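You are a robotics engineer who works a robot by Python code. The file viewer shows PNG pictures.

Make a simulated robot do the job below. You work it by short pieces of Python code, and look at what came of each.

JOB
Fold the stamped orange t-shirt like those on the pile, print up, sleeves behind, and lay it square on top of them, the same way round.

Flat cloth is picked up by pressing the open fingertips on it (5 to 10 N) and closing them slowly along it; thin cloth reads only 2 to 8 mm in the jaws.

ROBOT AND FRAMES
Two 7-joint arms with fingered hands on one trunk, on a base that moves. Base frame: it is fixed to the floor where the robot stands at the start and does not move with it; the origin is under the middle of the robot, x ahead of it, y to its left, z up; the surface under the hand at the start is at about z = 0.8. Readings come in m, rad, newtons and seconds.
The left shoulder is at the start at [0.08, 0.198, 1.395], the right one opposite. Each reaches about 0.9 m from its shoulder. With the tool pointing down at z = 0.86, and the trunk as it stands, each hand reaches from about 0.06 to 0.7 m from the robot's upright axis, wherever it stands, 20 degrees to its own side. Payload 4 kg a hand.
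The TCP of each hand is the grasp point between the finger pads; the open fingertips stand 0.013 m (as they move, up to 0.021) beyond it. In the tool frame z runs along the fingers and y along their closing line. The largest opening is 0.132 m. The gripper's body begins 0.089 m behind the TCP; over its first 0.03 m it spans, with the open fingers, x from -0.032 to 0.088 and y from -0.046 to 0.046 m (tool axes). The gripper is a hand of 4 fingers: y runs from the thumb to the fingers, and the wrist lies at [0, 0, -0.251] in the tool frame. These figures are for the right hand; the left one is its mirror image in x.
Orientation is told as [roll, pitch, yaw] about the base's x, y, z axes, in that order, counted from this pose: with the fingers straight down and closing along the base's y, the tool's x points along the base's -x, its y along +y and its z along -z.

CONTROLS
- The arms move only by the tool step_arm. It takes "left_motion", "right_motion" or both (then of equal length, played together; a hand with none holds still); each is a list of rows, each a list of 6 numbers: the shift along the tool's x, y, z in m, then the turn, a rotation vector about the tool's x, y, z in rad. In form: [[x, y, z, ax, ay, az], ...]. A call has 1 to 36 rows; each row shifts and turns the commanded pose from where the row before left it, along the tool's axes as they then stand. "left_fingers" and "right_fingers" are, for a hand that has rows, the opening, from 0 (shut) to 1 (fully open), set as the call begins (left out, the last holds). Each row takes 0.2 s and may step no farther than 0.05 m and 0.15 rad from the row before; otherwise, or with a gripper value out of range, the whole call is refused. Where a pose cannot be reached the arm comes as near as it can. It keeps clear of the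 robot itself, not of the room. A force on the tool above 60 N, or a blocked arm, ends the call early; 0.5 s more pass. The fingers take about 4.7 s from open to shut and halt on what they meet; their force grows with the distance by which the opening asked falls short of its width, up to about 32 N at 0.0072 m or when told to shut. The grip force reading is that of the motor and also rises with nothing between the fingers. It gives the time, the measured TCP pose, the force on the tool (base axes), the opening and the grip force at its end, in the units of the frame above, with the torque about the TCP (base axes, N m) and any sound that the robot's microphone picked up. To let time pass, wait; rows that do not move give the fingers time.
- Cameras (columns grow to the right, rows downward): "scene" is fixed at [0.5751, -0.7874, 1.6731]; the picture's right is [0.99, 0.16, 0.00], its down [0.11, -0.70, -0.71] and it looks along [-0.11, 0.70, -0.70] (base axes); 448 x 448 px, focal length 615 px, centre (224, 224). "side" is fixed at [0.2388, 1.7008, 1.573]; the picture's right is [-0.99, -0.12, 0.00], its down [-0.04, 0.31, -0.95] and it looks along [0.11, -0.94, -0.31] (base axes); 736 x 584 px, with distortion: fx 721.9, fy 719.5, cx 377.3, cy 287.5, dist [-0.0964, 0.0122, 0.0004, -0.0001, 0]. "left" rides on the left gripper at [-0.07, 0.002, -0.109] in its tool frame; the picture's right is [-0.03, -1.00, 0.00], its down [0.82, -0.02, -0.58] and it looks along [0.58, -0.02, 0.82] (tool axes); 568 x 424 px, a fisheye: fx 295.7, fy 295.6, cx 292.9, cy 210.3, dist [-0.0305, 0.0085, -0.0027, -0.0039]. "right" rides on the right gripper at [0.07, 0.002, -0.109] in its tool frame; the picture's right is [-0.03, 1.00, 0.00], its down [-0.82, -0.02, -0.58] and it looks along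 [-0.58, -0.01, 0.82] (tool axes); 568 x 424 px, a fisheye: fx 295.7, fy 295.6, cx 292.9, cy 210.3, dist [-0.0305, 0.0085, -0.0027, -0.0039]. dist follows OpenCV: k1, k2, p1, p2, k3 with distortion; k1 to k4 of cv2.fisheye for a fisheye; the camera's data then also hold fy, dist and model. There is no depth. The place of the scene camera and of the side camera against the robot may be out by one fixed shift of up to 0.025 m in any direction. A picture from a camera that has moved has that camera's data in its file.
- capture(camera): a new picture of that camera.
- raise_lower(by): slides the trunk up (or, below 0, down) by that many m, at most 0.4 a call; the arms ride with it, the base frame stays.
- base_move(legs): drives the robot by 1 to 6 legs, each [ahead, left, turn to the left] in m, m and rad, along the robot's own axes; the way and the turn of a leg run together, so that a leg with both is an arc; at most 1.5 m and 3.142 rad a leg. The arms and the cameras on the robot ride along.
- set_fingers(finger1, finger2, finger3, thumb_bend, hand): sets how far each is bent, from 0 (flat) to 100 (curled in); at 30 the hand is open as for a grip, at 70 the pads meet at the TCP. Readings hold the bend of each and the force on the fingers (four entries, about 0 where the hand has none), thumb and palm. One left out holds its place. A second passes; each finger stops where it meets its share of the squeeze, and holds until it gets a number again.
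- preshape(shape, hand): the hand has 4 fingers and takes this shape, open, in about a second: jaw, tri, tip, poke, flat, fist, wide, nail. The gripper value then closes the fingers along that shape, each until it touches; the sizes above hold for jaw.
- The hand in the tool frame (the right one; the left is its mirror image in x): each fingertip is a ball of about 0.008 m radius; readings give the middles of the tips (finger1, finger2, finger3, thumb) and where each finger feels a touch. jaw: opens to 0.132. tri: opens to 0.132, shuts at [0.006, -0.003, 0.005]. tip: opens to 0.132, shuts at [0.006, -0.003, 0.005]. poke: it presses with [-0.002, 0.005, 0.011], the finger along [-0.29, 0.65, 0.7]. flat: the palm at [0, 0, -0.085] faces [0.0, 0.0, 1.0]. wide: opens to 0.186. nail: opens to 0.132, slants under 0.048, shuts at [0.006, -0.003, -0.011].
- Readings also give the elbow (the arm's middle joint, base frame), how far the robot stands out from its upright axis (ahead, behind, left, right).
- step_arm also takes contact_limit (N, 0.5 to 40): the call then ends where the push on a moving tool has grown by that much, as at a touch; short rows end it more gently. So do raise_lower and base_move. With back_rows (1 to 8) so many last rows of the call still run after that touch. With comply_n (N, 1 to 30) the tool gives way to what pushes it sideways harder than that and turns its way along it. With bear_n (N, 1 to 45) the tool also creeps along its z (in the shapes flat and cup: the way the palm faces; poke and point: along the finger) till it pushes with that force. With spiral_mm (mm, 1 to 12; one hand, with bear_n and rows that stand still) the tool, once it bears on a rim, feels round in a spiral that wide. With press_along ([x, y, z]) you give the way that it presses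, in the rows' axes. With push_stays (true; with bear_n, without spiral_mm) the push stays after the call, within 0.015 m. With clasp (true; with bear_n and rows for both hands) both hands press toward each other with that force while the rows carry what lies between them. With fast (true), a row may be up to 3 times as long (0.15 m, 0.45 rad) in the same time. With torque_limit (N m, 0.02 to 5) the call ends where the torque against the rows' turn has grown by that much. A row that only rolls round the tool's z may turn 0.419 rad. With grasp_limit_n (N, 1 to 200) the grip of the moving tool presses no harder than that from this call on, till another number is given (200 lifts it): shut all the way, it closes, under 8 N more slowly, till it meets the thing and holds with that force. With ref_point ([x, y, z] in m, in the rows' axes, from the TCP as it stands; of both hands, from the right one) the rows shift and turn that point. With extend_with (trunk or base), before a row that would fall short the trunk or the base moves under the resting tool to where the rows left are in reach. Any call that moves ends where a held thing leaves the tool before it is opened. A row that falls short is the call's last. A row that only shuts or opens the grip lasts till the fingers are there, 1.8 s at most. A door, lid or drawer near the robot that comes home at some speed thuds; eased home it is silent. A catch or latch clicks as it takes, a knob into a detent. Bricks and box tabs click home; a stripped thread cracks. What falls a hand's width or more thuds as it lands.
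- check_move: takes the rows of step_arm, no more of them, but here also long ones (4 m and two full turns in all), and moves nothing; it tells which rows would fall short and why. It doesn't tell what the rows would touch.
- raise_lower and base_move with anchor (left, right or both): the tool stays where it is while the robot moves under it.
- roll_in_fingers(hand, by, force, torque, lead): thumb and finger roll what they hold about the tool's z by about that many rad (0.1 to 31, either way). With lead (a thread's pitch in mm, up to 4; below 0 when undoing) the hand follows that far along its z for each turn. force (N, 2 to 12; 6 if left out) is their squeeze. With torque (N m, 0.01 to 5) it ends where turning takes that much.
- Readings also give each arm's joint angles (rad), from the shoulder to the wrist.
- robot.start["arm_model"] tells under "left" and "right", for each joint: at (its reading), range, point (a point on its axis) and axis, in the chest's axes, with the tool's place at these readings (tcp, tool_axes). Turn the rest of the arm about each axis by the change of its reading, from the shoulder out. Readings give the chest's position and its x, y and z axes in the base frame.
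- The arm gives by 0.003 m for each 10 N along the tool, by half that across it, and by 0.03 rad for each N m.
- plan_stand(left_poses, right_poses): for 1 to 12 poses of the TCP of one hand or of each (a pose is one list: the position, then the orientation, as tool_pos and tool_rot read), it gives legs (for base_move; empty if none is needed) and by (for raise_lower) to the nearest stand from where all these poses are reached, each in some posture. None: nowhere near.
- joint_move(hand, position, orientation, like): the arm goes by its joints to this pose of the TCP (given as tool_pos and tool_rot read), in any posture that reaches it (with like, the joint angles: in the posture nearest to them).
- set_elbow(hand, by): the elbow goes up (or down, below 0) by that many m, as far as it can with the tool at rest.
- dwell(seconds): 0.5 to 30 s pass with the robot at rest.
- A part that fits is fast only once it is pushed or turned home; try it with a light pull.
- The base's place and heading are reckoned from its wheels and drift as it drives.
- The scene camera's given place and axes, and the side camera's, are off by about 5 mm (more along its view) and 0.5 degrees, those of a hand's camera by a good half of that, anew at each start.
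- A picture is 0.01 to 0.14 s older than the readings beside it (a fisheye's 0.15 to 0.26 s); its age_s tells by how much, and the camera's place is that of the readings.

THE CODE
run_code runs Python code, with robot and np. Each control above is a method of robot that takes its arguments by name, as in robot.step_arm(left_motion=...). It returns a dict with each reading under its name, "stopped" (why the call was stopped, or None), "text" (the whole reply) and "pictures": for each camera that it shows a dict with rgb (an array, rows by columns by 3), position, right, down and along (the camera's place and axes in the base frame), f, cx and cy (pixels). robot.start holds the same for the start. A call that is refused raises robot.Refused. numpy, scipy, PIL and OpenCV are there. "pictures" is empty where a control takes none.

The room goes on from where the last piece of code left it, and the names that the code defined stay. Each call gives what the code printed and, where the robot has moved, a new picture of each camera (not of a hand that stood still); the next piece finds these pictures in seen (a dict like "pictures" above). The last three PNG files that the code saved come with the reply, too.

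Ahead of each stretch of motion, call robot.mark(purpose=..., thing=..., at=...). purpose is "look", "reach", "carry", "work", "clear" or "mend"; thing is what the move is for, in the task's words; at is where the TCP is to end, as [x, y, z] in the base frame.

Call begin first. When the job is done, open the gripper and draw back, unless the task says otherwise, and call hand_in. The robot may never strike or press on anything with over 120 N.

Request:
begin()

```text
The code runs in /workdir/runs/start0.
time: 0.0
left_tool_pos: [0.3699, 0.1202, 0.9993]
left_tool_rot: [0.0, 0.0, 0.002]
left_ft_force: [0.0, 0.0, 0.0]
left_moment: [0.0, 0.0, 0.0]
left_gripper_width: 0.132
left_grip_force: 0.1
left_shape: jaw
left_bend: [30.0, 30.0, 30.0, 30.0]
left_finger forces: [0.1, 0.0, 0.1, 0.0, 0.0, 0.0]
left_fingertips: [[-0.0184, 0.0739, 0.0049], [0.0175, 0.0739, 0.0054], [0.0184, -0.0739, 0.0053], [-0.0174, -0.0743, 0.0046]]
left_joint angles: [-0.26, -0.791, 1.395, 1.389, 2.04, 2.644, -2.409]
left_elbow: [0.086, 0.196, 1.159]
right_tool_pos: [0.3624, -0.2822, 0.9991]
right_tool_rot: [0.0, 0.0, 0.0]
right_ft_force: [0.0, 0.0, 0.0]
right_moment: [0.0, 0.0, 0.0]
right_gripper_width: 0.132
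right_grip_force: 0.1
right_shape: jaw
right_bend: [30.0, 30.0, 30.0, 30.0]
right_finger forces: [0.0, 0.0, 0.1, 0.0, 0.0, 0.0]
right_fingertips: [[0.0175, 0.0743, 0.0046], [-0.0184, 0.0738, 0.0057], [-0.0175, -0.0734, 0.0053], [0.0179, -0.0741, 0.0052]]
right_joint angles: [0.291, -0.698, 1.223, 1.536, 1.848, 2.861, -0.016]
right_elbow: [0.087, -0.2, 1.139]
trunk travel left (down, up): [-0.804, 0.036]
robot x, y, heading: [0.0032, -0.0011, -0.002]
stands out: [0.46, 0.28, 0.3, 0.36]
chest position: [0.0013, -0.0004, 1.3947]
chest axes: [[1.0, 0.0, -0.001], [0.0, 1.0, 0.0003], [0.001, -0.0003, 1.0]]
at 0 s; pictures: scene, right, left, side
```

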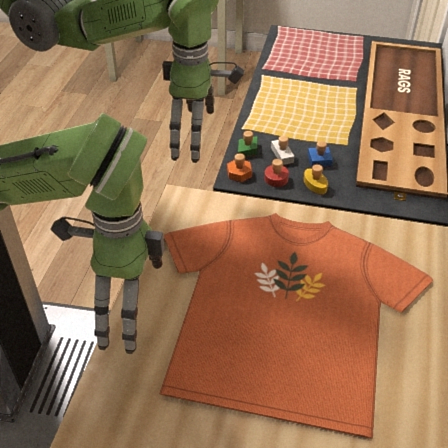

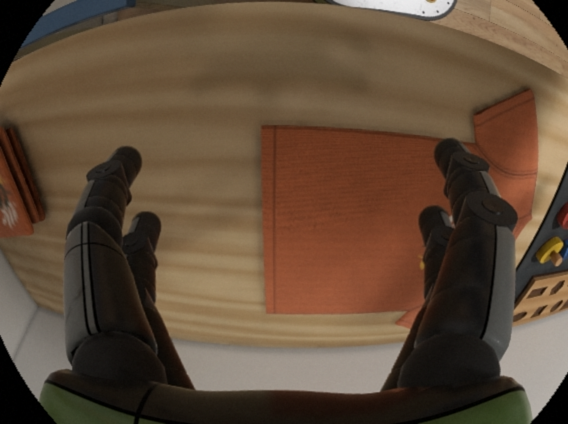

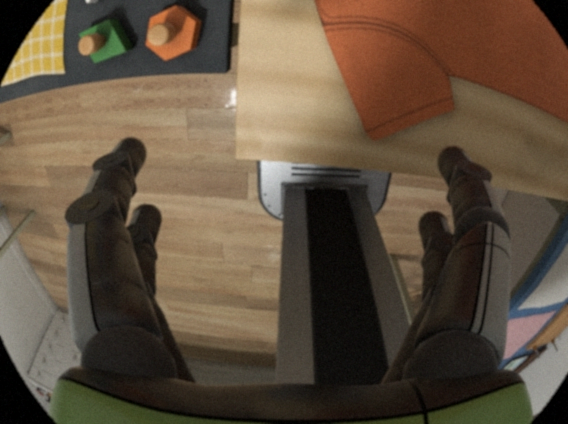

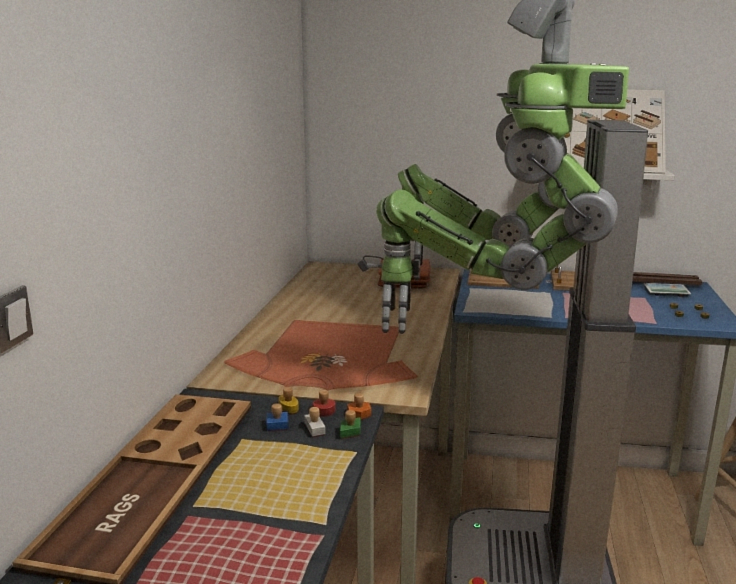

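```python
import numpy as np, cv2
from PIL import Image
s=robot.start
for k,v in s.items():
    if k not in('pictures','text'): print(k, v)
for c,p in s['pictures'].items():
    print(c,{k:(v if k!='rgb' else v.shape) for k,v in p.items()})
def up(img,box,sc,name):
    x0,y0,x1,y1=box
    im=cv2.resize(img[y0:y1,x0:x1],None,fx=sc,fy=sc,interpolation=cv2.INTER_CUBIC)
    Image.fromarray(im).save(name)
P0=s['pictures']
up(P0['scene']['rgb'],(140,170,448,448),3.5,'a.png')
up(P0['side']['rgb'],(200,230,500,430),4,'b.png')
up(P0['right']['rgb'],(0,0,568,424),2,'c.png')
```

```text
stopped None
time 0.0
left_tool_pos [0.3699, 0.1202, 0.9993]
left_tool_rot [0.0, 0.0, 0.002]
left_ft_force [0.0, 0.0, 0.0]
left_moment [0.0, 0.0, 0.0]
left_gripper_width 0.132
left_grip_force 0.1
left_shape jaw
left_bend [30.0, 30.0, 30.0, 30.0]
left_finger forces [0.1, 0.0, 0.1, 0.0, 0.0, 0.0]
left_fingertips [[-0.0184, 0.0739, 0.0049], [0.0175, 0.0739, 0.0054], [0.0184, -0.0739, 0.0053], [-0.0174, -0.0743, 0.0046]]
left_joint angles [-0.26, -0.791, 1.395, 1.389, 2.04, 2.644, -2.409]
left_elbow [0.086, 0.196, 1.159]
right_tool_pos [0.3624, -0.2822, 0.9991]
right_tool_rot [0.0, 0.0, 0.0]
right_ft_force [0.0, 0.0, 0.0]
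right_moment [0.0, 0.0, 0.0]
right_gripper_width 0.132
right_grip_force 0.1
right_shape jaw
right_bend [30.0, 30.0, 30.0, 30.0]
right_finger forces [0.0, 0.0, 0.1, 0.0, 0.0, 0.0]
right_fingertips [[0.0175, 0.0743, 0.0046], [-0.0184, 0.0738, 0.0057], [-0.0175, -0.0734, 0.0053], [0.0179, -0.0741, 0.0052]]
right_joint angles [0.291, -0.698, 1.223, 1.536, 1.848, 2.861, -0.016]
right_elbow [0.087, -0.2, 1.139]
trunk travel left (down, up) [-0.804, 0.036]
robot x, y, heading [0.0032, -0.0011, -0.002]
stands out [0.46, 0.28, 0.3, 0.36]
chest position [0.0013, -0.0004, 1.3947]
chest axes [[1.0, 0.0, -0.001], [0.0, 1.0, 0.0003], [0.001, -0.0003, 1.0]]
arm_model {'left': {'at': [-0.26058, -0.79029, 1.39452, 1.38876, 2.04029, 2.64487, -2.40925], 'range': [[-1.8675, 1.8675], [-1.15192, 2.16421], [-0.45379, 1.65806], [0.03491, 2.56563], [-2.86234, 2.86234], [-2.86234, 2.86234], [-3.00197, 3.00197]], 'point': [[0.0786, 0.1979, 0.1002], [0.0787, 0.1979, 0.0002], [-0.0365, 0.2286, -0.1181], [0.0844, 0.1964, -0.2357], [0.1847, 0.1696, -0.2285], [0.3675, 0.1209, -0.1433], [0.3677, 0.1208, -0.2133]], 'axis': [[-0.001, 0.0003, 1.0], [-0.2576, -0.9663, 0.0], [-0.2576, -0.9663, 0.0], [-0.2576, -0.9663, 0.0], [-0.881, 0.2349, -0.4107], [-0.6462, 0.5777, 0.4987], [-0.0017, 0.0007, 1.0]], 'slides': [False, False, False, False, False, False, False], 'tcp': [0.368, 0.1207, -0.3946], 'tool_axes': [[-1.0, -0.0025, -0.0017], [-0.0025, 1.0, -0.0007], [0.0017, -0.0007, -1.0]]}, 'right': {'at': [0.29199, -0.69866, 1.22435, 1.53572, 1.84761, 2.8599, -0.01536], 'range': [[-1.8675, 1.8675], [-1.15192, 2.16421], [-0.45379, 1.65806], [0.03491, 2.56563], [-2.86234, 2.86234], [-2.86234, 2.86234], [-3.00197, 3.00197]], 'point': [[0.0786, -0.1971, 0.1003], [0.0787, -0.1972, 0.0003], [-0.0247, -0.1661, -0.1284],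 [0.086, -0.1994, -0.2555], [0.1847, -0.229, -0.2412], [0.3599, -0.2817, -0.1432], [0.36, -0.2817, -0.2132]], 'axis': [[0.001, -0.0003, -1.0], [-0.2878, -0.9577, 0.0], [-0.2878, -0.9577, 0.0], [-0.2878, -0.9577, 0.0], [0.8443, -0.2538, 0.4721], [0.867, -0.0135, -0.4982], [0.0023, -0.0001, -1.0]], 'slides': [False, False, False, False, False, False, False], 'tcp': [0.3605, -0.2817, -0.3946], 'tool_axes': [[-1.0, 0.0001, -0.0023], [0.0001, 1.0, -0.0001], [0.0023, -0.0001, -1.0]]}}
scene {'position': array([ 0.5751, -0.7874,  1.6731]), 'right': array([0.9869, 0.1613, 0.    ]), 'down': array([ 0.1136, -0.6954, -0.7096]), 'along': array([-0.1144,  0.7003, -0.7047]), 'f': 615.4, 'cx': 224.0, 'cy': 224.0, 'age_s': 0.069, 'rgb': (448, 448, 3)}
right {'position': array([ 0.2925, -0.2808,  1.1071]), 'right': array([ 0.0257,  0.9997, -0.0014]), 'down': array([ 0.8166, -0.0202,  0.5769]), 'along': array([ 0.5767, -0.0159, -0.8168]), 'f': 295.7, 'cx': 292.9, 'cy': 210.3, 'fy': 295.6, 'dist': array([-0.0305,  0.0085, -0.0027, -0.0039]), 'model': 'fisheye', 'age_s': 0.202, 'rgb': (424, 568, 3)}
left {'position': array([0.439 , 0.1229, 1.1075]), 'right': array([ 0.0277, -0.9996,  0.002 ]), 'down': array([-0.8152, -0.0213,  0.5788]), 'along': array([-0.5786, -0.0176, -0.8155]), 'f': 295.7, 'cx': 292.9, 'cy': 210.3, 'fy': 295.6, 'dist': array([-0.0305,  0.0085, -0.0027, -0.0039]), 'model': 'fisheye', 'age_s': 0.258, 'rgb': (424, 568, 3)}
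side {'position': array([0.2388, 1.7008, 1.573 ]), 'right': array([-0.9931, -0.1176,  0.    ]), 'down': array([-0.0362,  0.3057, -0.9514]), 'along': array([ 0.1119, -0.9448, -0.3078]), 'f': 721.9, 'cx': 377.3, 'cy': 287.5, 'fy': 719.5, 'dist': array([-0.0964,  0.0122,  0.0004, -0.0001,  0.    ]), 'model': 'radial', 'age_s': 0.072, 'rgb': (584, 736, 3)}
at 0 s; pictures: a.png, b.png, c.png
```

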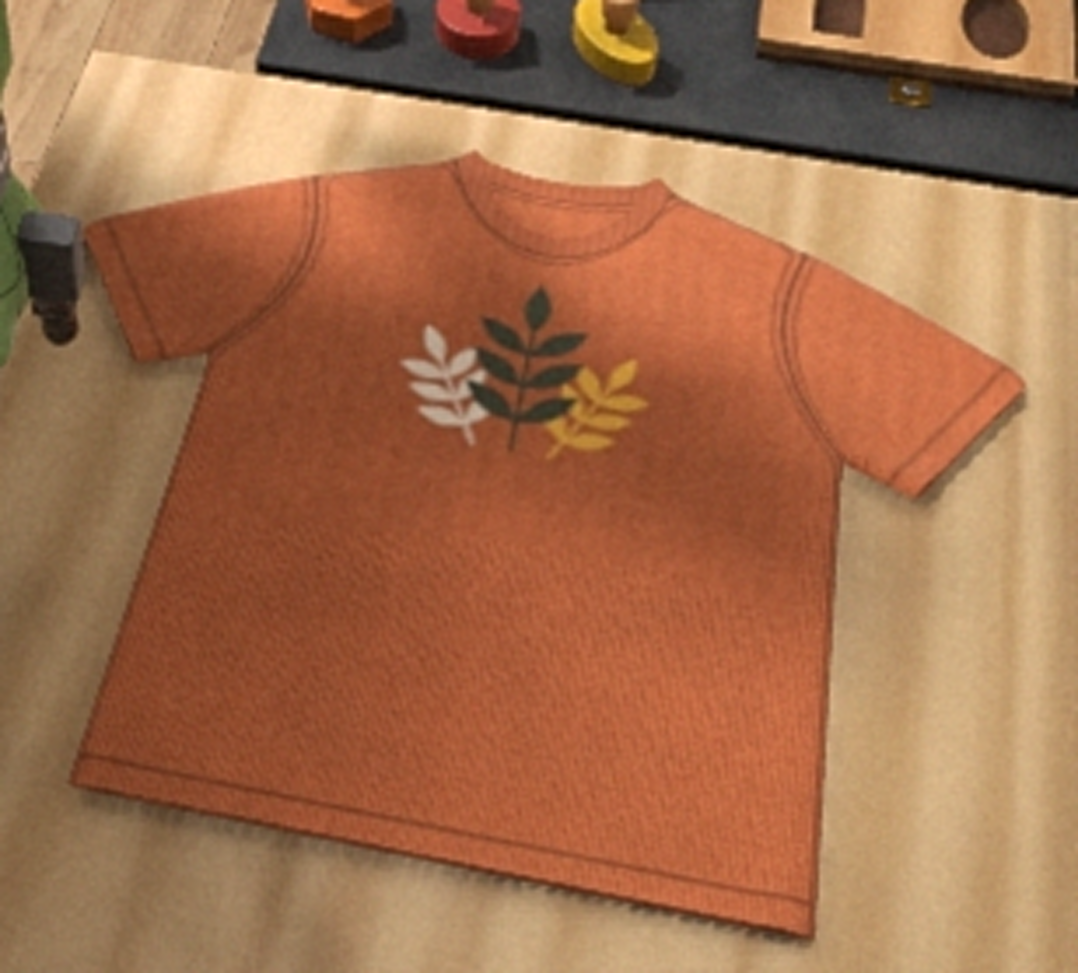

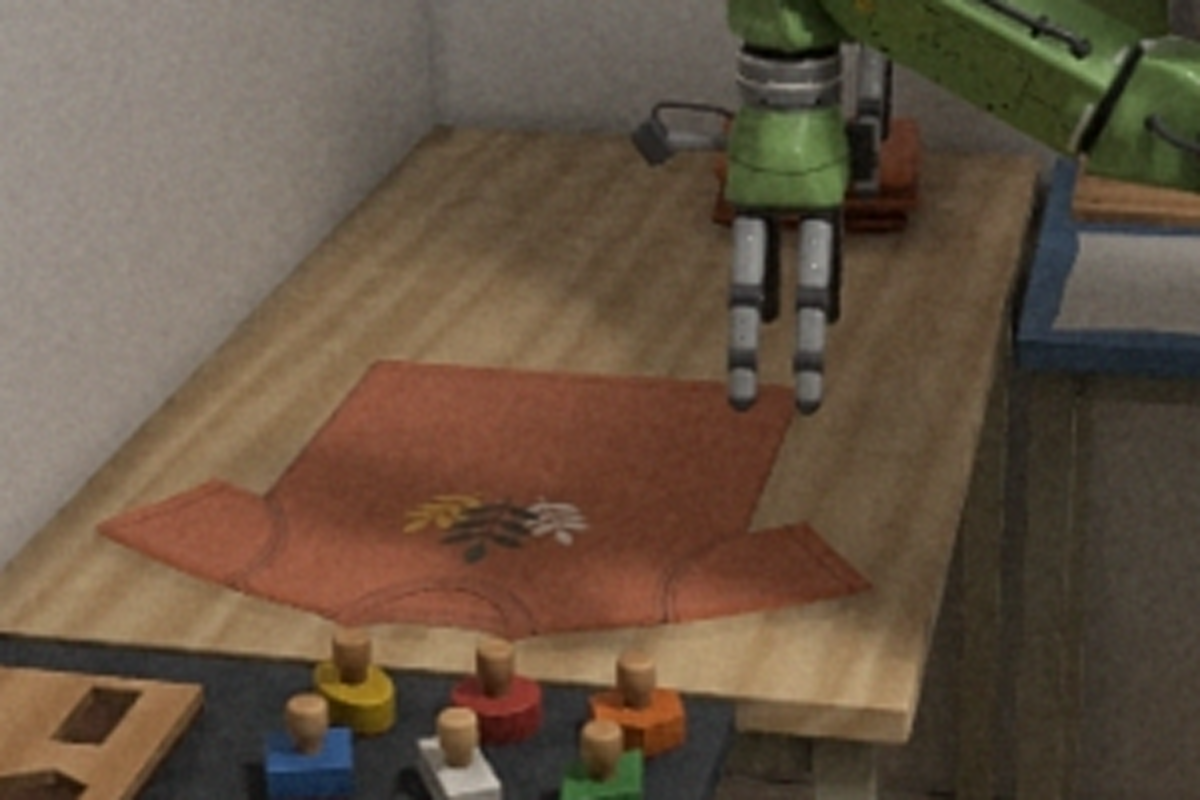

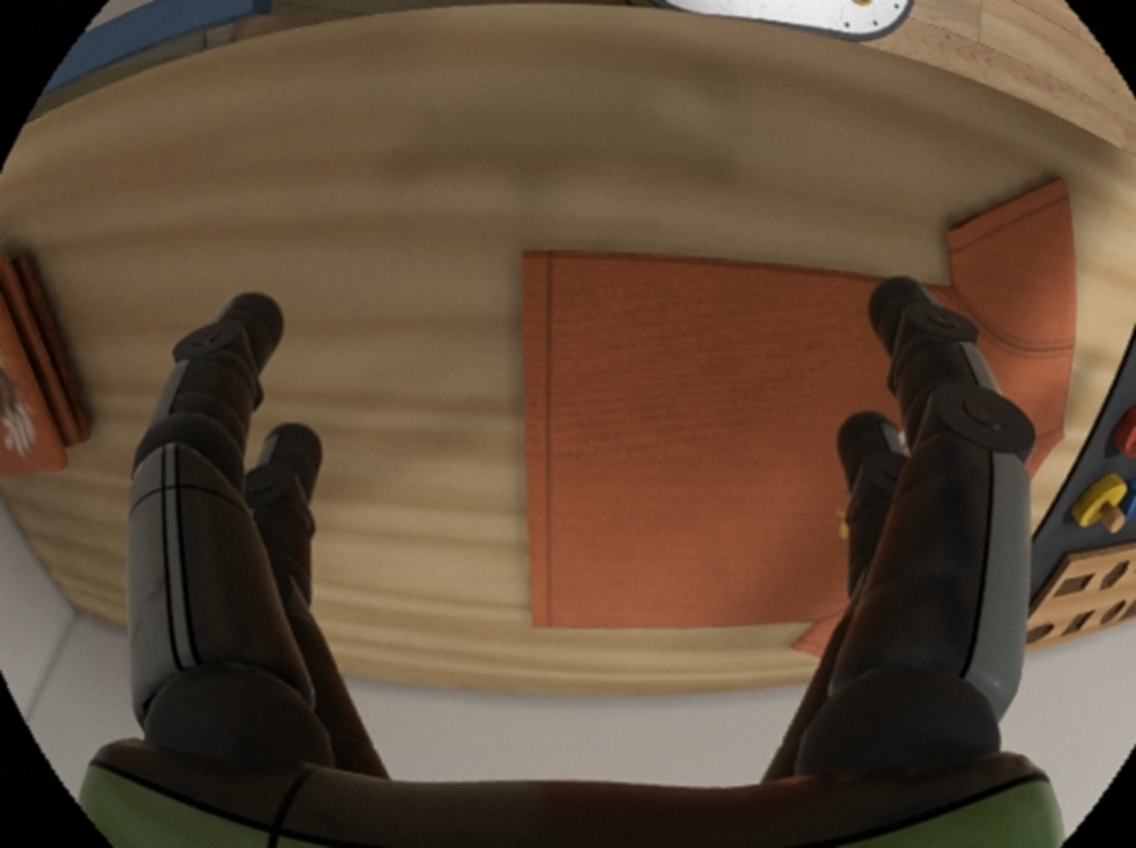

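```python
def proj(p,X):
    X=np.asarray(X,float); sh=X.shape[:-1]; X=X.reshape(-1,3)
    d=X-p['position']
    c=np.stack([d@p['right'],d@p['down'],d@p['along']],1)
    m=p.get('model'); fx=p['f']; fy=p.get('fy',fx)
    if m=='fisheye':
        r=np.hypot(c[:,0],c[:,1])+1e-12; th=np.arctan2(r,c[:,2]); k=p['dist']
        td=th*(1+k[0]*th**2+k[1]*th**4+k[2]*th**6+k[3]*th**8)
        u=fx*td*c[:,0]/r+p['cx']; v=fy*td*c[:,1]/r+p['cy']
        bad=th>1.35
    else:
        z=np.where(c[:,2]>1e-6,c[:,2],1e-6); x=c[:,0]/z; y=c[:,1]/z; bad=c[:,2]<=0
        if m=='radial':
            k1,k2,p1,p2,k3=p['dist']; r2=x*x+y*y; g=1+k1*r2+k2*r2**2+k3*r2**3
            bad|=r2>1.2
            x,y=x*g+2*p1*x*y+p2*(r2+2*x*x), y*g+p1*(r2+2*y*y)+2*p2*x*y
        u=fx*x+p['cx']; v=fy*y+p['cy']
    u[bad]=-1e4; v[bad]=-1e4
    return np.stack([u,v],1).reshape(sh+(2,))
def ray(p,uv):
    fx=p['f']; fy=p.get('fy',fx); m=p.get('model')
    x=(uv[0]-p['cx'])/fx; y=(uv[1]-p['cy'])/fy
    if m=='fisheye':
        td=np.hypot(x,y); k=p['dist']; th=td
        for _ in range(30): th=td/(1+k[0]*th**2+k[1]*th**4+k[2]*th**6+k[3]*th**8)
        c=np.array([np.sin(th)*x/max(td,1e-9),np.sin(th)*y/max(td,1e-9),np.cos(th)])
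    elif m=='radial':
        q=cv2.undistortPoints(np.array([[[x,y]]],float),np.eye(3),np.array(p['dist'],float))[0,0]; c=np.array([q[0],q[1],1])
    else: c=np.array([x,y,1.])
    d=c[0]*p['right']+c[1]*p['down']+c[2]*p['along']; return d/np.linalg.norm(d)
def hit(p,uv,z):
    d=ray(p,uv); return p['position']+d*(z-p['position'][2])/d[2]
def tri(obs):
    A=np.zeros((3,3)); b=np.zeros(3)
    for p,uv in obs:
        d=ray(p,uv); M=np.eye(3)-np.outer(d,d); A+=M; b+=M@p['position']
    X=np.linalg.solve(A,b)
    return X,[float(np.linalg.norm(np.cross(X-p['position'],ray(p,uv)))) for p,uv in obs]
def ortho(p,z,xr,yr,res=0.001,name=None,grid=0.05,gain=1.0,marks=()):
    # picture: right = +x, up = +y
    xs=np.arange(xr[0],xr[1],res); ys=np.arange(yr[1],yr[0],-res)
    XX,YY=np.meshgrid(xs,ys); uv=proj(p,np.stack([XX,YY,np.full_like(XX,z)],-1)).astype(np.float32)
    im=cv2.remap(p['rgb'],uv[...,0]-0.5,uv[...,1]-0.5,cv2.INTER_CUBIC)
    im=np.clip(im.astype(float)*gain,0,255).astype(np.uint8)
    if grid:
        ov=im.copy()
        for x in np.arange(np.ceil(xr[0]/grid)*grid,xr[1],grid):
            c=int(round((x-xr[0])/res)); cv2.line(ov,(c,0),(c,im.shape[0]),(0,255,255),1)
        for y in np.arange(np.ceil(yr[0]/grid)*grid,yr[1],grid):
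            r=int(round((yr[1]-y)/res)); cv2.line(ov,(0,r),(im.shape[1],r),(0,255,255),1)
        im=cv2.addWeighted(ov,0.25,im,0.75,0)
        for x in np.arange(np.ceil(xr[0]/grid)*grid,xr[1],grid):
            c=int(round((x-xr[0])/res)); cv2.putText(im,'%.2f'%x,(c+2,12),0,0.38,(255,255,255),1,cv2.LINE_AA)
        for y in np.arange(np.ceil(yr[0]/grid)*grid,yr[1],grid):
            r=int(round((yr[1]-y)/res)); cv2.putText(im,'%.2f'%y,(2,r-2),0,0.38,(255,255,255),1,cv2.LINE_AA)
    for m in marks:
        cv2.drawMarker(im,(int(round((m[0]-xr[0])/res)),int(round((yr[1]-m[1])/res))),(0,255,0),cv2.MARKER_CROSS,10,1)
    if name: Image.fromarray(im).save(name)
    return im
a=ortho(P0['scene'],0.8,(0.15,1.0),(-0.45,0.3),name='a.png')
b=ortho(P0['right'],0.8,(0.1,1.0),(-1.2,0.3),res=0.0013,name='b.png',gain=1.4)
up(P0['side']['rgb'],(350,240,470,310),8,'c.png')
```

```text
at 0 s; pictures: a.png, b.png, c.png
```

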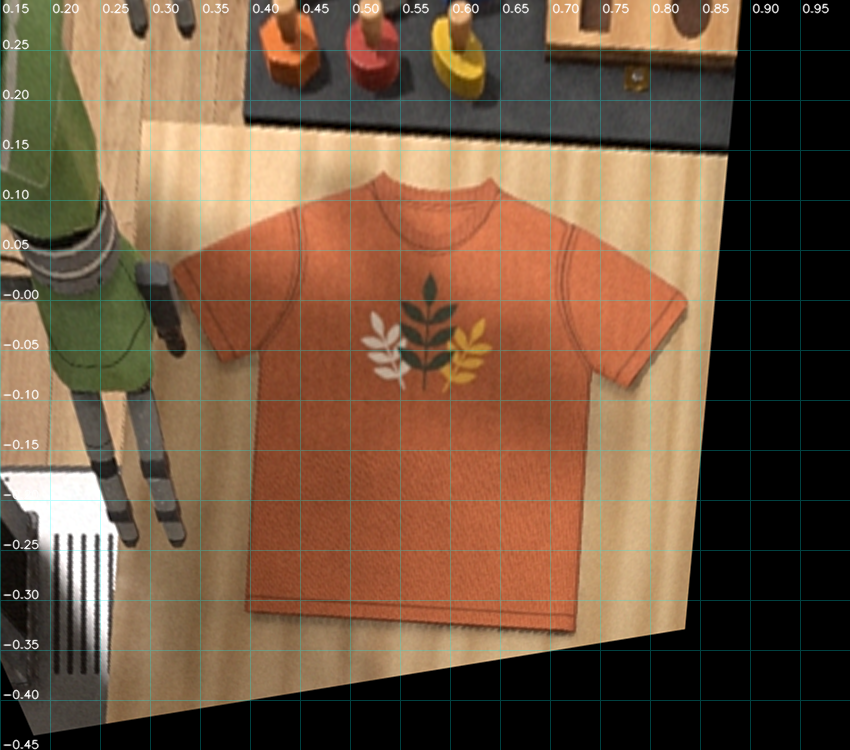

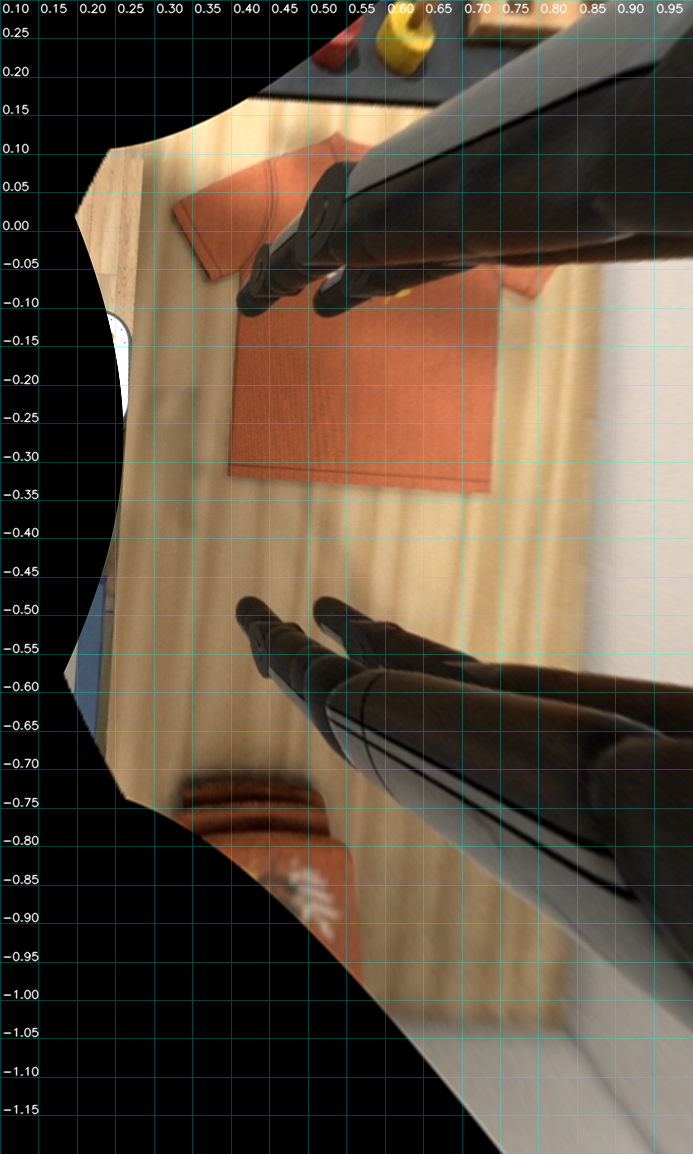

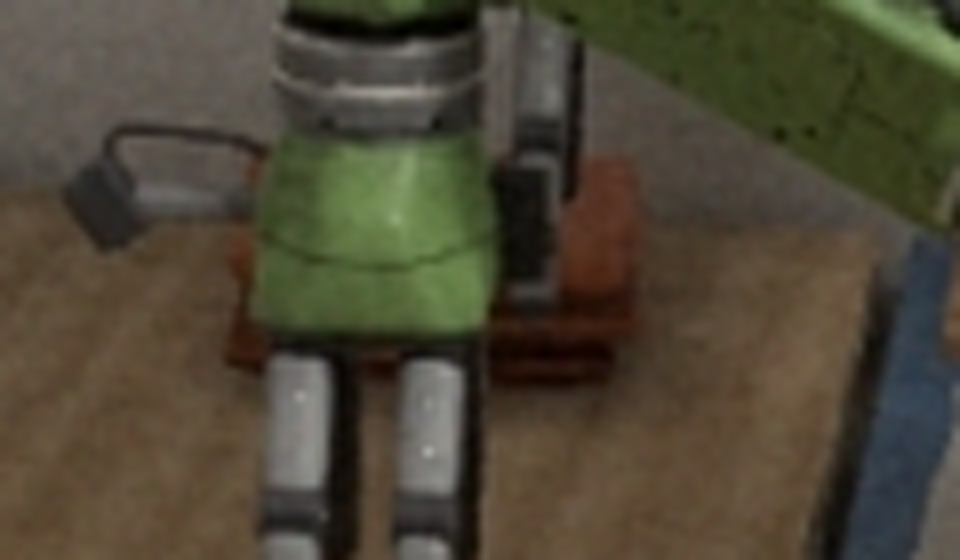

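```python
up(P0['side']['rgb'],(380,240,736,584),3,'a.png')
im=cv2.resize(P0['left']['rgb'],None,fx=2,fy=2,interpolation=cv2.INTER_CUBIC); Image.fromarray(np.clip(im*1.4,0,255).astype(np.uint8)).save('b.png')
up(P0['scene']['rgb'],(0,0,448,448),2.4,'c.png')
import inspect
print([m for m in dir(robot) if not m.startswith('_')])
```

```text
['Refused', 'start']
at 0 s; pictures: a.png, b.png, c.png
```

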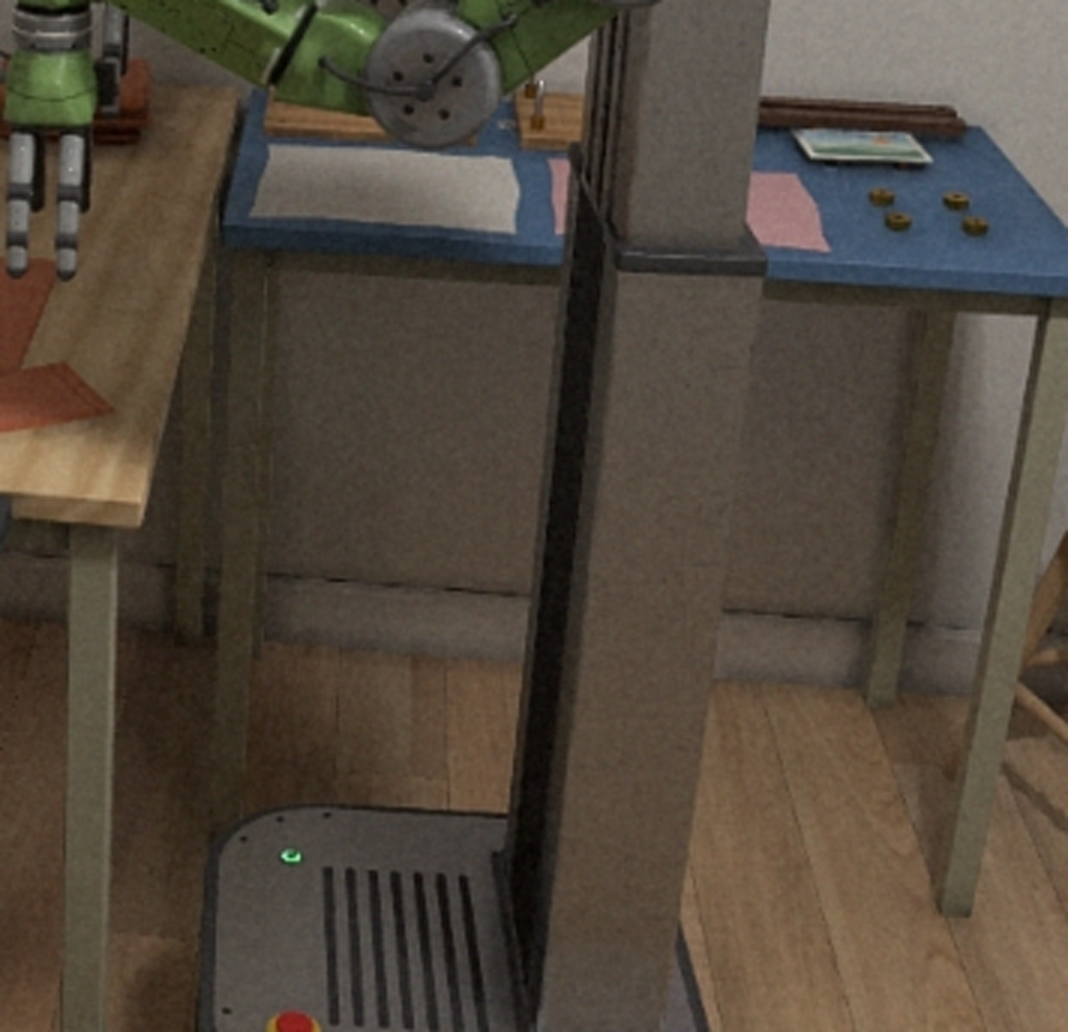

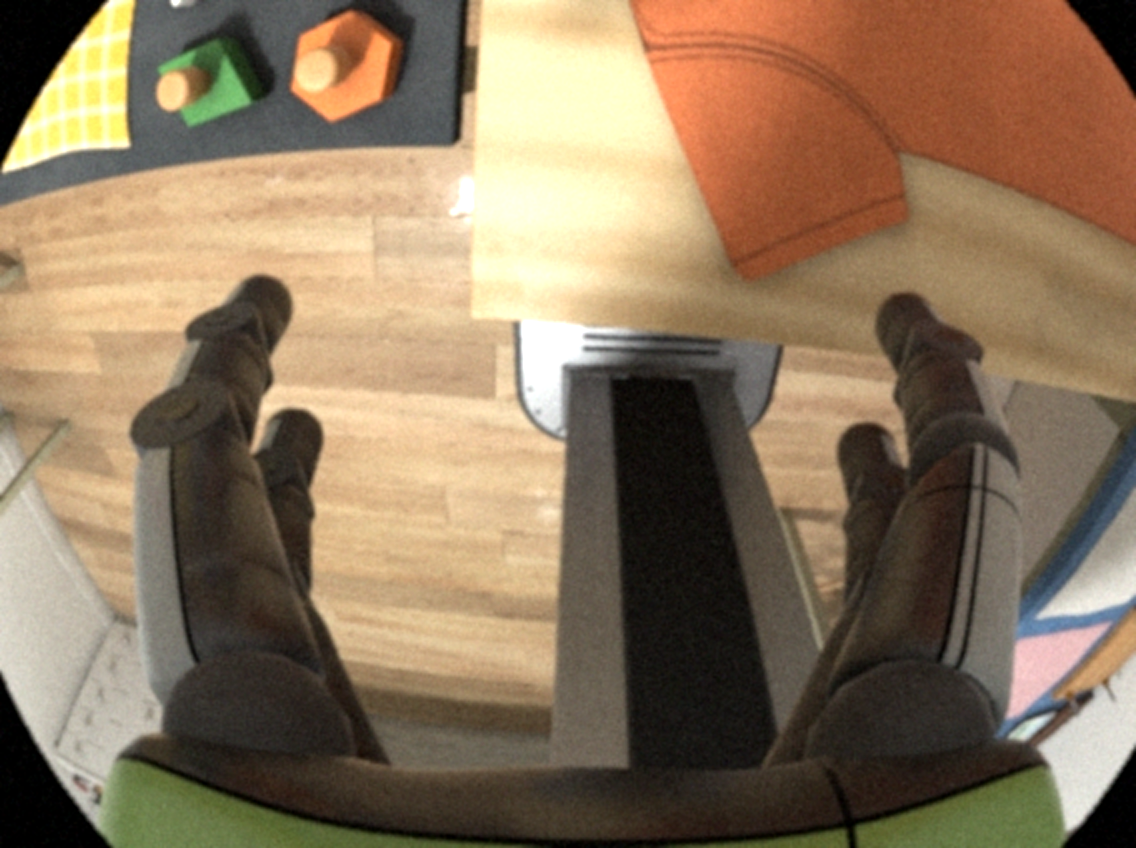

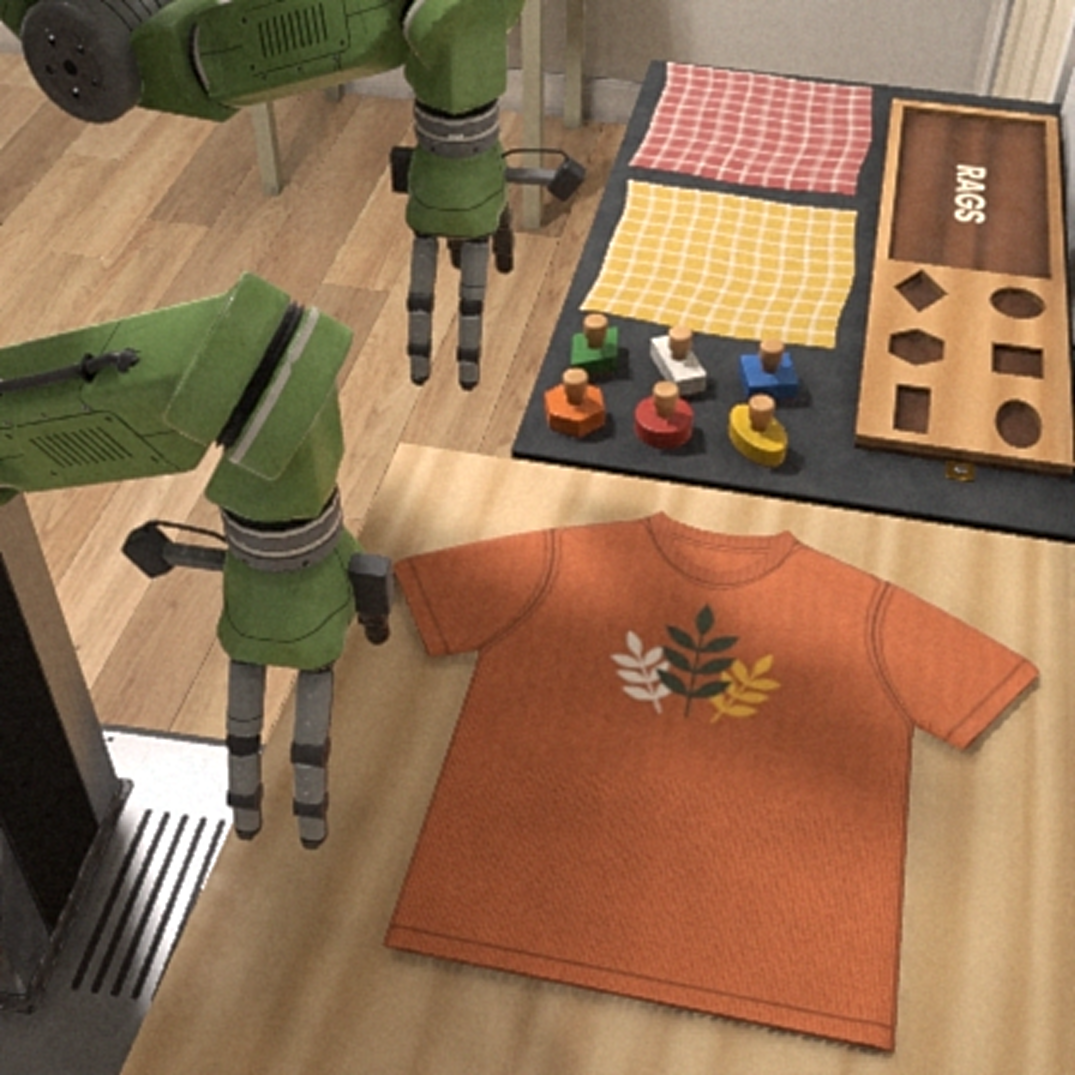

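```python
S=P0['side']; C=P0['scene']; R=P0['right']; L=P0['left']
f=lambda u,v:(380+u/3,240+v/3)
np.set_printoptions(precision=3,suppress=True)
print('wood near corner +y',hit(S,f(140,502),0.8),hit(C,(399/2.4,444/2.4),0.8),hit(L,(472/2,317/2),0.8))
print('wood near corner -y',hit(S,f(240,90),0.8))
for z in(0.76,0.78,0.8): print('blue',z,hit(S,f(222,225),z),hit(S,f(1068,277),z),hit(S,f(250,92),z),hit(S,f(980,128),z), 'R:',hit(R,(270/2,0),z),hit(R,(55/2,55/2),z))
print('blue leg right front',hit(S,f(957,917),0),'rear',hit(S,f(880,707),0),'wood leg far',hit(S,f(190,645),0))
for z in (0.1,0.15,0.2,0.25): print('base',z,hit(S,f(350,805),z),hit(S,f(200,950),z),hit(C,(170/2.4,735/2.4),z),hit(L,(515/2,340/2),z),hit(L,(782/2,360/2),z),hit(R,(850/2,40/2),z), 'col',hit(L,(565/2,367/2),z),hit(L,(735/2,372/2),z))
# shirt corners
g=lambda u,v:(140+u/3.5,170+v/3.5); h=lambda u,v:(200+u/4,230+v/4)
pts={'hemN':(g(70,783),h(800,390),(523/2,251/2)),'hemF':(g(815,938),h(378,360),(533/2,627/2)),
'pitN':(g(207,353),h(750,535),(950/2,287/2)),'pitF':(g(843,463),h(263,497),None),
'cuffLoN':(g(135,361),h(808,522),(948/2,231/2)),'cuffLoF':(g(918,497),h(215,479),(791/2,647/2)),
'cuffHiN':(g(82,228),h(873,588),(1062/2,178/2)),'cuffHiF':(g(1027,385),h(97,528),None),
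'neckN':(g(475,151),h(520,638),(1063/2,435/2)),'neckF':(g(660,178),h(345,628),None)}
for k,(a,b,c) in pts.items():
    print(k,hit(C,a,0.803),hit(S,b,0.803),hit(R,c,0.803) if c else None, tri([(C,a),(S,b)]+([(R,c)] if c else [])))
print('L',hit(L,(746/2,281/2),0.803),hit(L,(908/2,217/2),0.803),hit(L,(902/2,153/2),0.803))
print(tri([(L,(746/2,281/2)),(R,(1062/2,178/2))]),tri([(L,(908/2,217/2)),(R,(948/2,231/2))]),tri([(L,(902/2,153/2)),(R,(950/2,287/2))]))
```

```text
wood near corner +y [0.301 0.207 0.8  ] [0.292 0.178 0.8  ] [0.293 0.184 0.8  ]
wood near corner -y [ 0.236 -0.922  0.8  ]
blue 0.76 [ 0.25  -0.533  0.76 ] [-0.636 -0.473  0.76 ] [ 0.222 -1.05   0.76 ] [-0.707 -1.003  0.76 ] R: [ 0.223 -0.47   0.76 ] [ 0.185 -0.685  0.76 ]
blue 0.78 [ 0.25  -0.478  0.78 ] [-0.614 -0.419  0.78 ] [ 0.223 -0.982  0.78 ] [-0.684 -0.937  0.78 ] R: [ 0.227 -0.459  0.78 ] [ 0.191 -0.662  0.78 ]
blue 0.8 [ 0.25  -0.423  0.8  ] [-0.593 -0.366  0.8  ] [ 0.223 -0.915  0.8  ] [-0.661 -0.87   0.8  ] R: [ 0.231 -0.448  0.8  ] [ 0.197 -0.638  0.8  ]
blue leg right front [-0.616 -0.409  0.   ] rear [-0.641 -0.851  0.   ] wood leg far [ 0.274 -0.92   0.   ]
base 0.1 [ 0.079 -0.423  0.1  ] [ 0.242 -0.15   0.1  ] [-0.103  0.329  0.1  ] [-0.089  0.243  0.1  ] [-0.114 -0.293  0.1  ] [0.219 0.171 0.1  ] col [-0.147  0.146  0.1  ] [-0.147 -0.197  0.1  ]
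base 0.15 [ 0.084 -0.351  0.15 ] [ 0.242 -0.087  0.15 ] [-0.082  0.293  0.15 ] [-0.063  0.237  0.15 ] [-0.087 -0.273  0.15 ] [0.222 0.149 0.15 ] col [-0.118  0.145  0.15 ] [-0.118 -0.182  0.15 ]
base 0.2 [ 0.09  -0.279  0.2  ] [ 0.242 -0.024  0.2  ] [-0.06   0.258  0.2  ] [-0.037  0.231  0.2  ] [-0.059 -0.252  0.2  ] [0.226 0.126 0.2  ] col [-0.089  0.143  0.2  ] [-0.089 -0.166  0.2  ]
base 0.25 [ 0.095 -0.206  0.25 ] [0.241 0.039 0.25 ] [-0.039  0.222  0.25 ] [-0.01   0.225  0.25 ] [-0.032 -0.231  0.25 ] [0.23  0.104 0.25 ] col [-0.06   0.142  0.25 ] [-0.06 -0.15  0.25]
hemN [ 0.396 -0.312  0.803] [ 0.407 -0.288  0.803] [ 0.394 -0.318  0.803] (array([ 0.4  , -0.313,  0.796]), [0.00697942910258795, 0.009075613086827035, 0.006053846596554686])
hemF [ 0.725 -0.332  0.803] [ 0.731 -0.313  0.803] [ 0.732 -0.34   0.803] (array([ 0.731, -0.334,  0.799]), [0.006639265530162172, 0.006282537596630242, 0.006485447266166353])
pitN [ 0.408 -0.052  0.803] [ 0.416 -0.021  0.803] [ 0.41  -0.055  0.803] (array([ 0.413, -0.046,  0.793]), [0.006509095713459232, 0.005622695215805434, 0.001585467388407306])
pitF [ 0.741 -0.073  0.803] [ 0.749 -0.044  0.803] None (array([ 0.749, -0.063,  0.793]), [0.005685145546002792, 0.005685145546002901])
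cuffLoN [ 0.371 -0.064  0.803] [ 0.38  -0.047  0.803] [ 0.373 -0.065  0.803] (array([ 0.375, -0.061,  0.798]), [0.005068190625345414, 0.005801967038510247, 0.0011944805336690956])
cuffLoF [ 0.778 -0.088  0.803] [ 0.79  -0.071  0.803] [ 0.789 -0.089  0.803] (array([ 0.788, -0.085,  0.799]), [0.008888726743664085, 0.006432282539477392, 0.005205403005236343])
cuffHiN [0.321 0.027 0.803] [0.331 0.051 0.803] [0.322 0.027 0.803] (array([0.325, 0.034, 0.796]), [0.005526517219226045, 0.007145563786721761, 0.0016687642573070748])
cuffHiF [ 0.837 -0.005  0.803] [0.844 0.02  0.803] None (array([0.845, 0.005, 0.795]), [0.0048589667544232, 0.0048589667544229305])
neckN [0.533 0.125 0.803] [0.538 0.147 0.803] [0.532 0.122 0.803] (array([0.537, 0.132, 0.796]), [0.004406472832646871, 0.003455384752594699, 0.0012642073043164842])
neckF [0.641 0.12  0.803] [0.646 0.147 0.803] None (array([0.646, 0.131, 0.794]), [0.004520871808117257, 0.004520871808117063])
L [0.322 0.029 0.803] [ 0.373 -0.067  0.803] [ 0.41  -0.055  0.803]
(array([0.322, 0.028, 0.802]), [0.0005198699071278937, 0.0005198699071278295]) (array([ 0.373, -0.066,  0.804]), [0.00015991530540369526, 0.000159915305403717]) (array([ 0.41 , -0.055,  0.803]), [0.00019837966241256828, 0.00019837966241251925])
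at 0 s; pictures: none, as the robot has not moved
```

```python
from scipy.spatial.transform import Rotation as Rot, Slerp
R0=np.diag([-1.,1,-1]); D=np.radians
def Rrpy(r): return Rot.from_euler('xyz',r).as_matrix()@R0
def rpy(Rm): return Rot.from_matrix(Rm@R0).as_euler('xyz')
def Rz(a): return Rot.from_euler('z',a).as_matrix()
def Rax(ax,a): ax=np.asarray(ax,float); return Rot.from_rotvec(ax/np.linalg.norm(ax)*a).as_matrix()
last=dict(robot.start)
def pose(h,r=None):
    r=r or last
    return np.array(r[h+'_tool_pos'],float),Rrpy(r[h+'_tool_rot'])
def rows(p0,path):
    out=[]; p,Rm=p0
    for q,Q in path:
        out.append(list(Rm.T@(np.asarray(q)-p))+list(Rot.from_matrix(Rm.T@Q).as_rotvec())); p,Rm=np.asarray(q),Q
    return [[float(x) for x in r] for r in out]
def ease(n,a=0.25):
    t=(np.arange(n)+0.5)/n; v=np.minimum(1,np.minimum(t,1-t)/a*0.8+0.2); c=np.cumsum(v); return c/c[-1]
def line(a,b,n,bulge=None):
    sl=Slerp([0,1],Rot.from_matrix(np.stack([a[1],b[1]])))
    return [(a[0]+(np.asarray(b[0])-a[0])*t+(0 if bulge is None else np.asarray(bulge)*4*t*(1-t)),sl(min(t,1.)).as_matrix()) for t in ease(n)]
def mx(rw): rw=np.array(rw); return np.linalg.norm(rw[:,:3],axis=1).max(),np.linalg.norm(rw[:,3:],axis=1).max()
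def show(r,keys=('tool_pos','tool_rot','ft_force','gripper_width','grip_force','finger forces')):
    global last
    last={**last,**r}
    print('t',r.get('time'),'stopped',r.get('stopped'))
    for h in('left','right'):
        print(h,{k:r.get(h+'_'+k) for k in keys})
    print('chest',r.get('chest position'),'base',r.get('robot x, y, heading'))
    return r
TH=D(-3.5)
eu=np.array([np.cos(TH),np.sin(TH),0]); ev=np.array([-np.sin(TH),np.cos(TH),0]); ez=np.array([0,0,1.])
O=np.array([0.562,-0.3275,0.0])
def W(u,v,z): return O+u*eu+v*ev+z*ez
print(W(-0.095,0.392,0.8),W(-0.095,0.03,0.8),W(0,0.449,0.8))
Lp=line(pose('left'),(W(-0.095,0.392,0.92),Rrpy([0,0,TH+np.pi/2])),14)
Rp=line(pose('right'),(np.array([0.34,-0.62,1.10]),Rrpy([0,0,D(-55)])),14)
lr,rr=rows(pose('left'),Lp),rows(pose('right'),Rp); print(mx(lr),mx(rr))
c=robot.check_move(left_motion=lr,right_motion=rr); print(c)
```

```text
[0.491 0.07  0.8  ] [ 0.469 -0.292  0.8  ] [0.589 0.121 0.8  ]
(np.float64(0.013630353518585077), np.float64(0.13393361193941214)) (np.float64(0.031380811374806195), np.float64(0.08527306624591599))
{'stopped': None, 'text': 'every row is in reach\nleft fingertips at the last pose, as now bent (base frame): [[0.417, 0.092, 0.916], [0.415, 0.056, 0.916], [0.563, 0.047, 0.916], [0.565, 0.083, 0.916]]\nright fingertips at the last pose, as now bent (base frame): [[0.389, -0.563, 1.096], [0.41, -0.592, 1.096], [0.288, -0.677, 1.096], [0.268, -0.647, 1.096]]', 'every row is in reach': '', 'left fingertips at the last pose, as now bent (base frame)': [[0.417, 0.092, 0.916], [0.415, 0.056, 0.916], [0.563, 0.047, 0.916], [0.565, 0.083, 0.916]], 'right fingertips at the last pose, as now bent (base frame)': [[0.389, -0.563, 1.096], [0.41, -0.592, 1.096], [0.288, -0.677, 1.096], [0.268, -0.647, 1.096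]], 'pictures': {}}
at 0 s; pictures: scene, side
```

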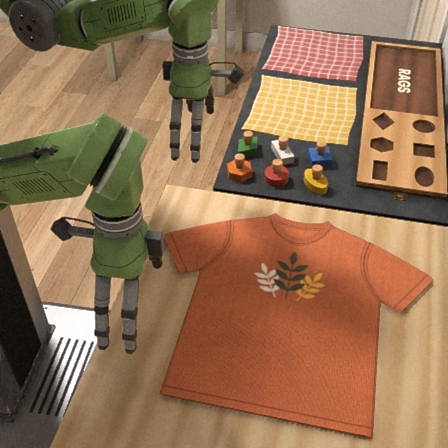

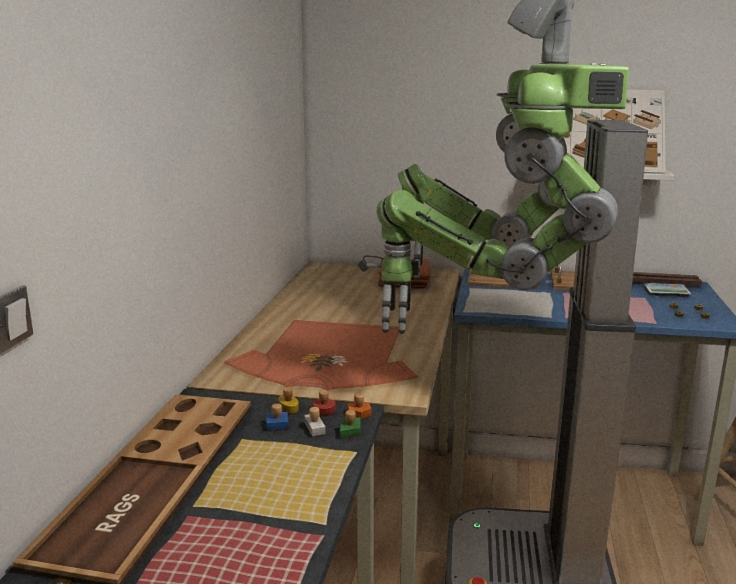

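```python
def pair(c,ang,sep,tilt=0.):
    # ang: direction from right hand to left hand (= tool yaw)
    d=np.array([np.cos(ang),np.sin(ang),0]); Rm=Rax(d,tilt)@Rrpy([0,0,ang])
    return (np.asarray(c)+d*sep/2,Rm),(np.asarray(c)-d*sep/2,Rm)
def chk(Lp,Rp,**k):
    try:
        c=robot.check_move(left_motion=rows(pose('left'),Lp),right_motion=rows(pose('right'),Rp),**k)
        return '\n'.join(l for l in c['text'].split('\n') if 'fingertips at' not in l)
    except robot.Refused as e: return 'REFUSED '+str(e)
for cen in ([0.40,-0.04,0.82],[0.40,0.08,0.82],[0.30,0.0,0.82]):
  for a_end in (140,160,176):
    ps=[pair([cen[0],cen[1],0.92],D(90),0.25)]+[pair([cen[0],cen[1],0.92],D(a),0.13) for a in np.linspace(90,a_end,5)]+[pair(cen,D(a_end),0.13)]
    print(cen,a_end,chk([p[0] for p in ps],[p[1] for p in ps]))
```

```text
[0.4, -0.04, 0.82] 140 every row is in reach
[0.4, -0.04, 0.82] 160 left hand would fall short: row 7 (row 7: the arm would meet the other arm; short by 0.033 m and 0.0 rad; another posture of the arm reaches the last pose; with extend_with the robot looks for a place from which the rows are in reach)
[0.4, -0.04, 0.82] 176 every row is in reach
[0.4, 0.08, 0.82] 140 every row is in reach
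[0.4, 0.08, 0.82] 160 every row is in reach
[0.4, 0.08, 0.82] 176 left hand would fall short: row 7 (row 7: the arm would meet the other arm; short by 0.043 m and 0.0 rad; another posture of the arm reaches the last pose; with extend_with the robot looks for a place from which the rows are in reach)
[0.3, 0.0, 0.82] 140 right hand would fall short: row 1, 2, 3, 4, 5, 6 (row 1: the arm would meet the robot's body; short by 0.158 m and 1.326 rad; another posture of the arm reaches the last pose; with extend_with the robot looks for a place from which the rows are in reach)
[0.3, 0.0, 0.82] 160 right hand would fall short: row 1, 2, 3, 4, 5, 6 (row 1: the arm would meet the robot's body; short by 0.158 m and 1.326 rad; another posture of the arm reaches the last pose; with extend_with the robot looks for a place from which the rows are in reach)
[0.3, 0.0, 0.82] 176 right hand would fall short: row 1, 2, 3, 4, 5, 6 (row 1: the arm would meet the robot's body; short by 0.158 m and 1.326 rad; another posture of the arm reaches the last pose; with extend_with the robot looks for a place from which the rows are in reach)
at 0 s; pictures: scene, side
```

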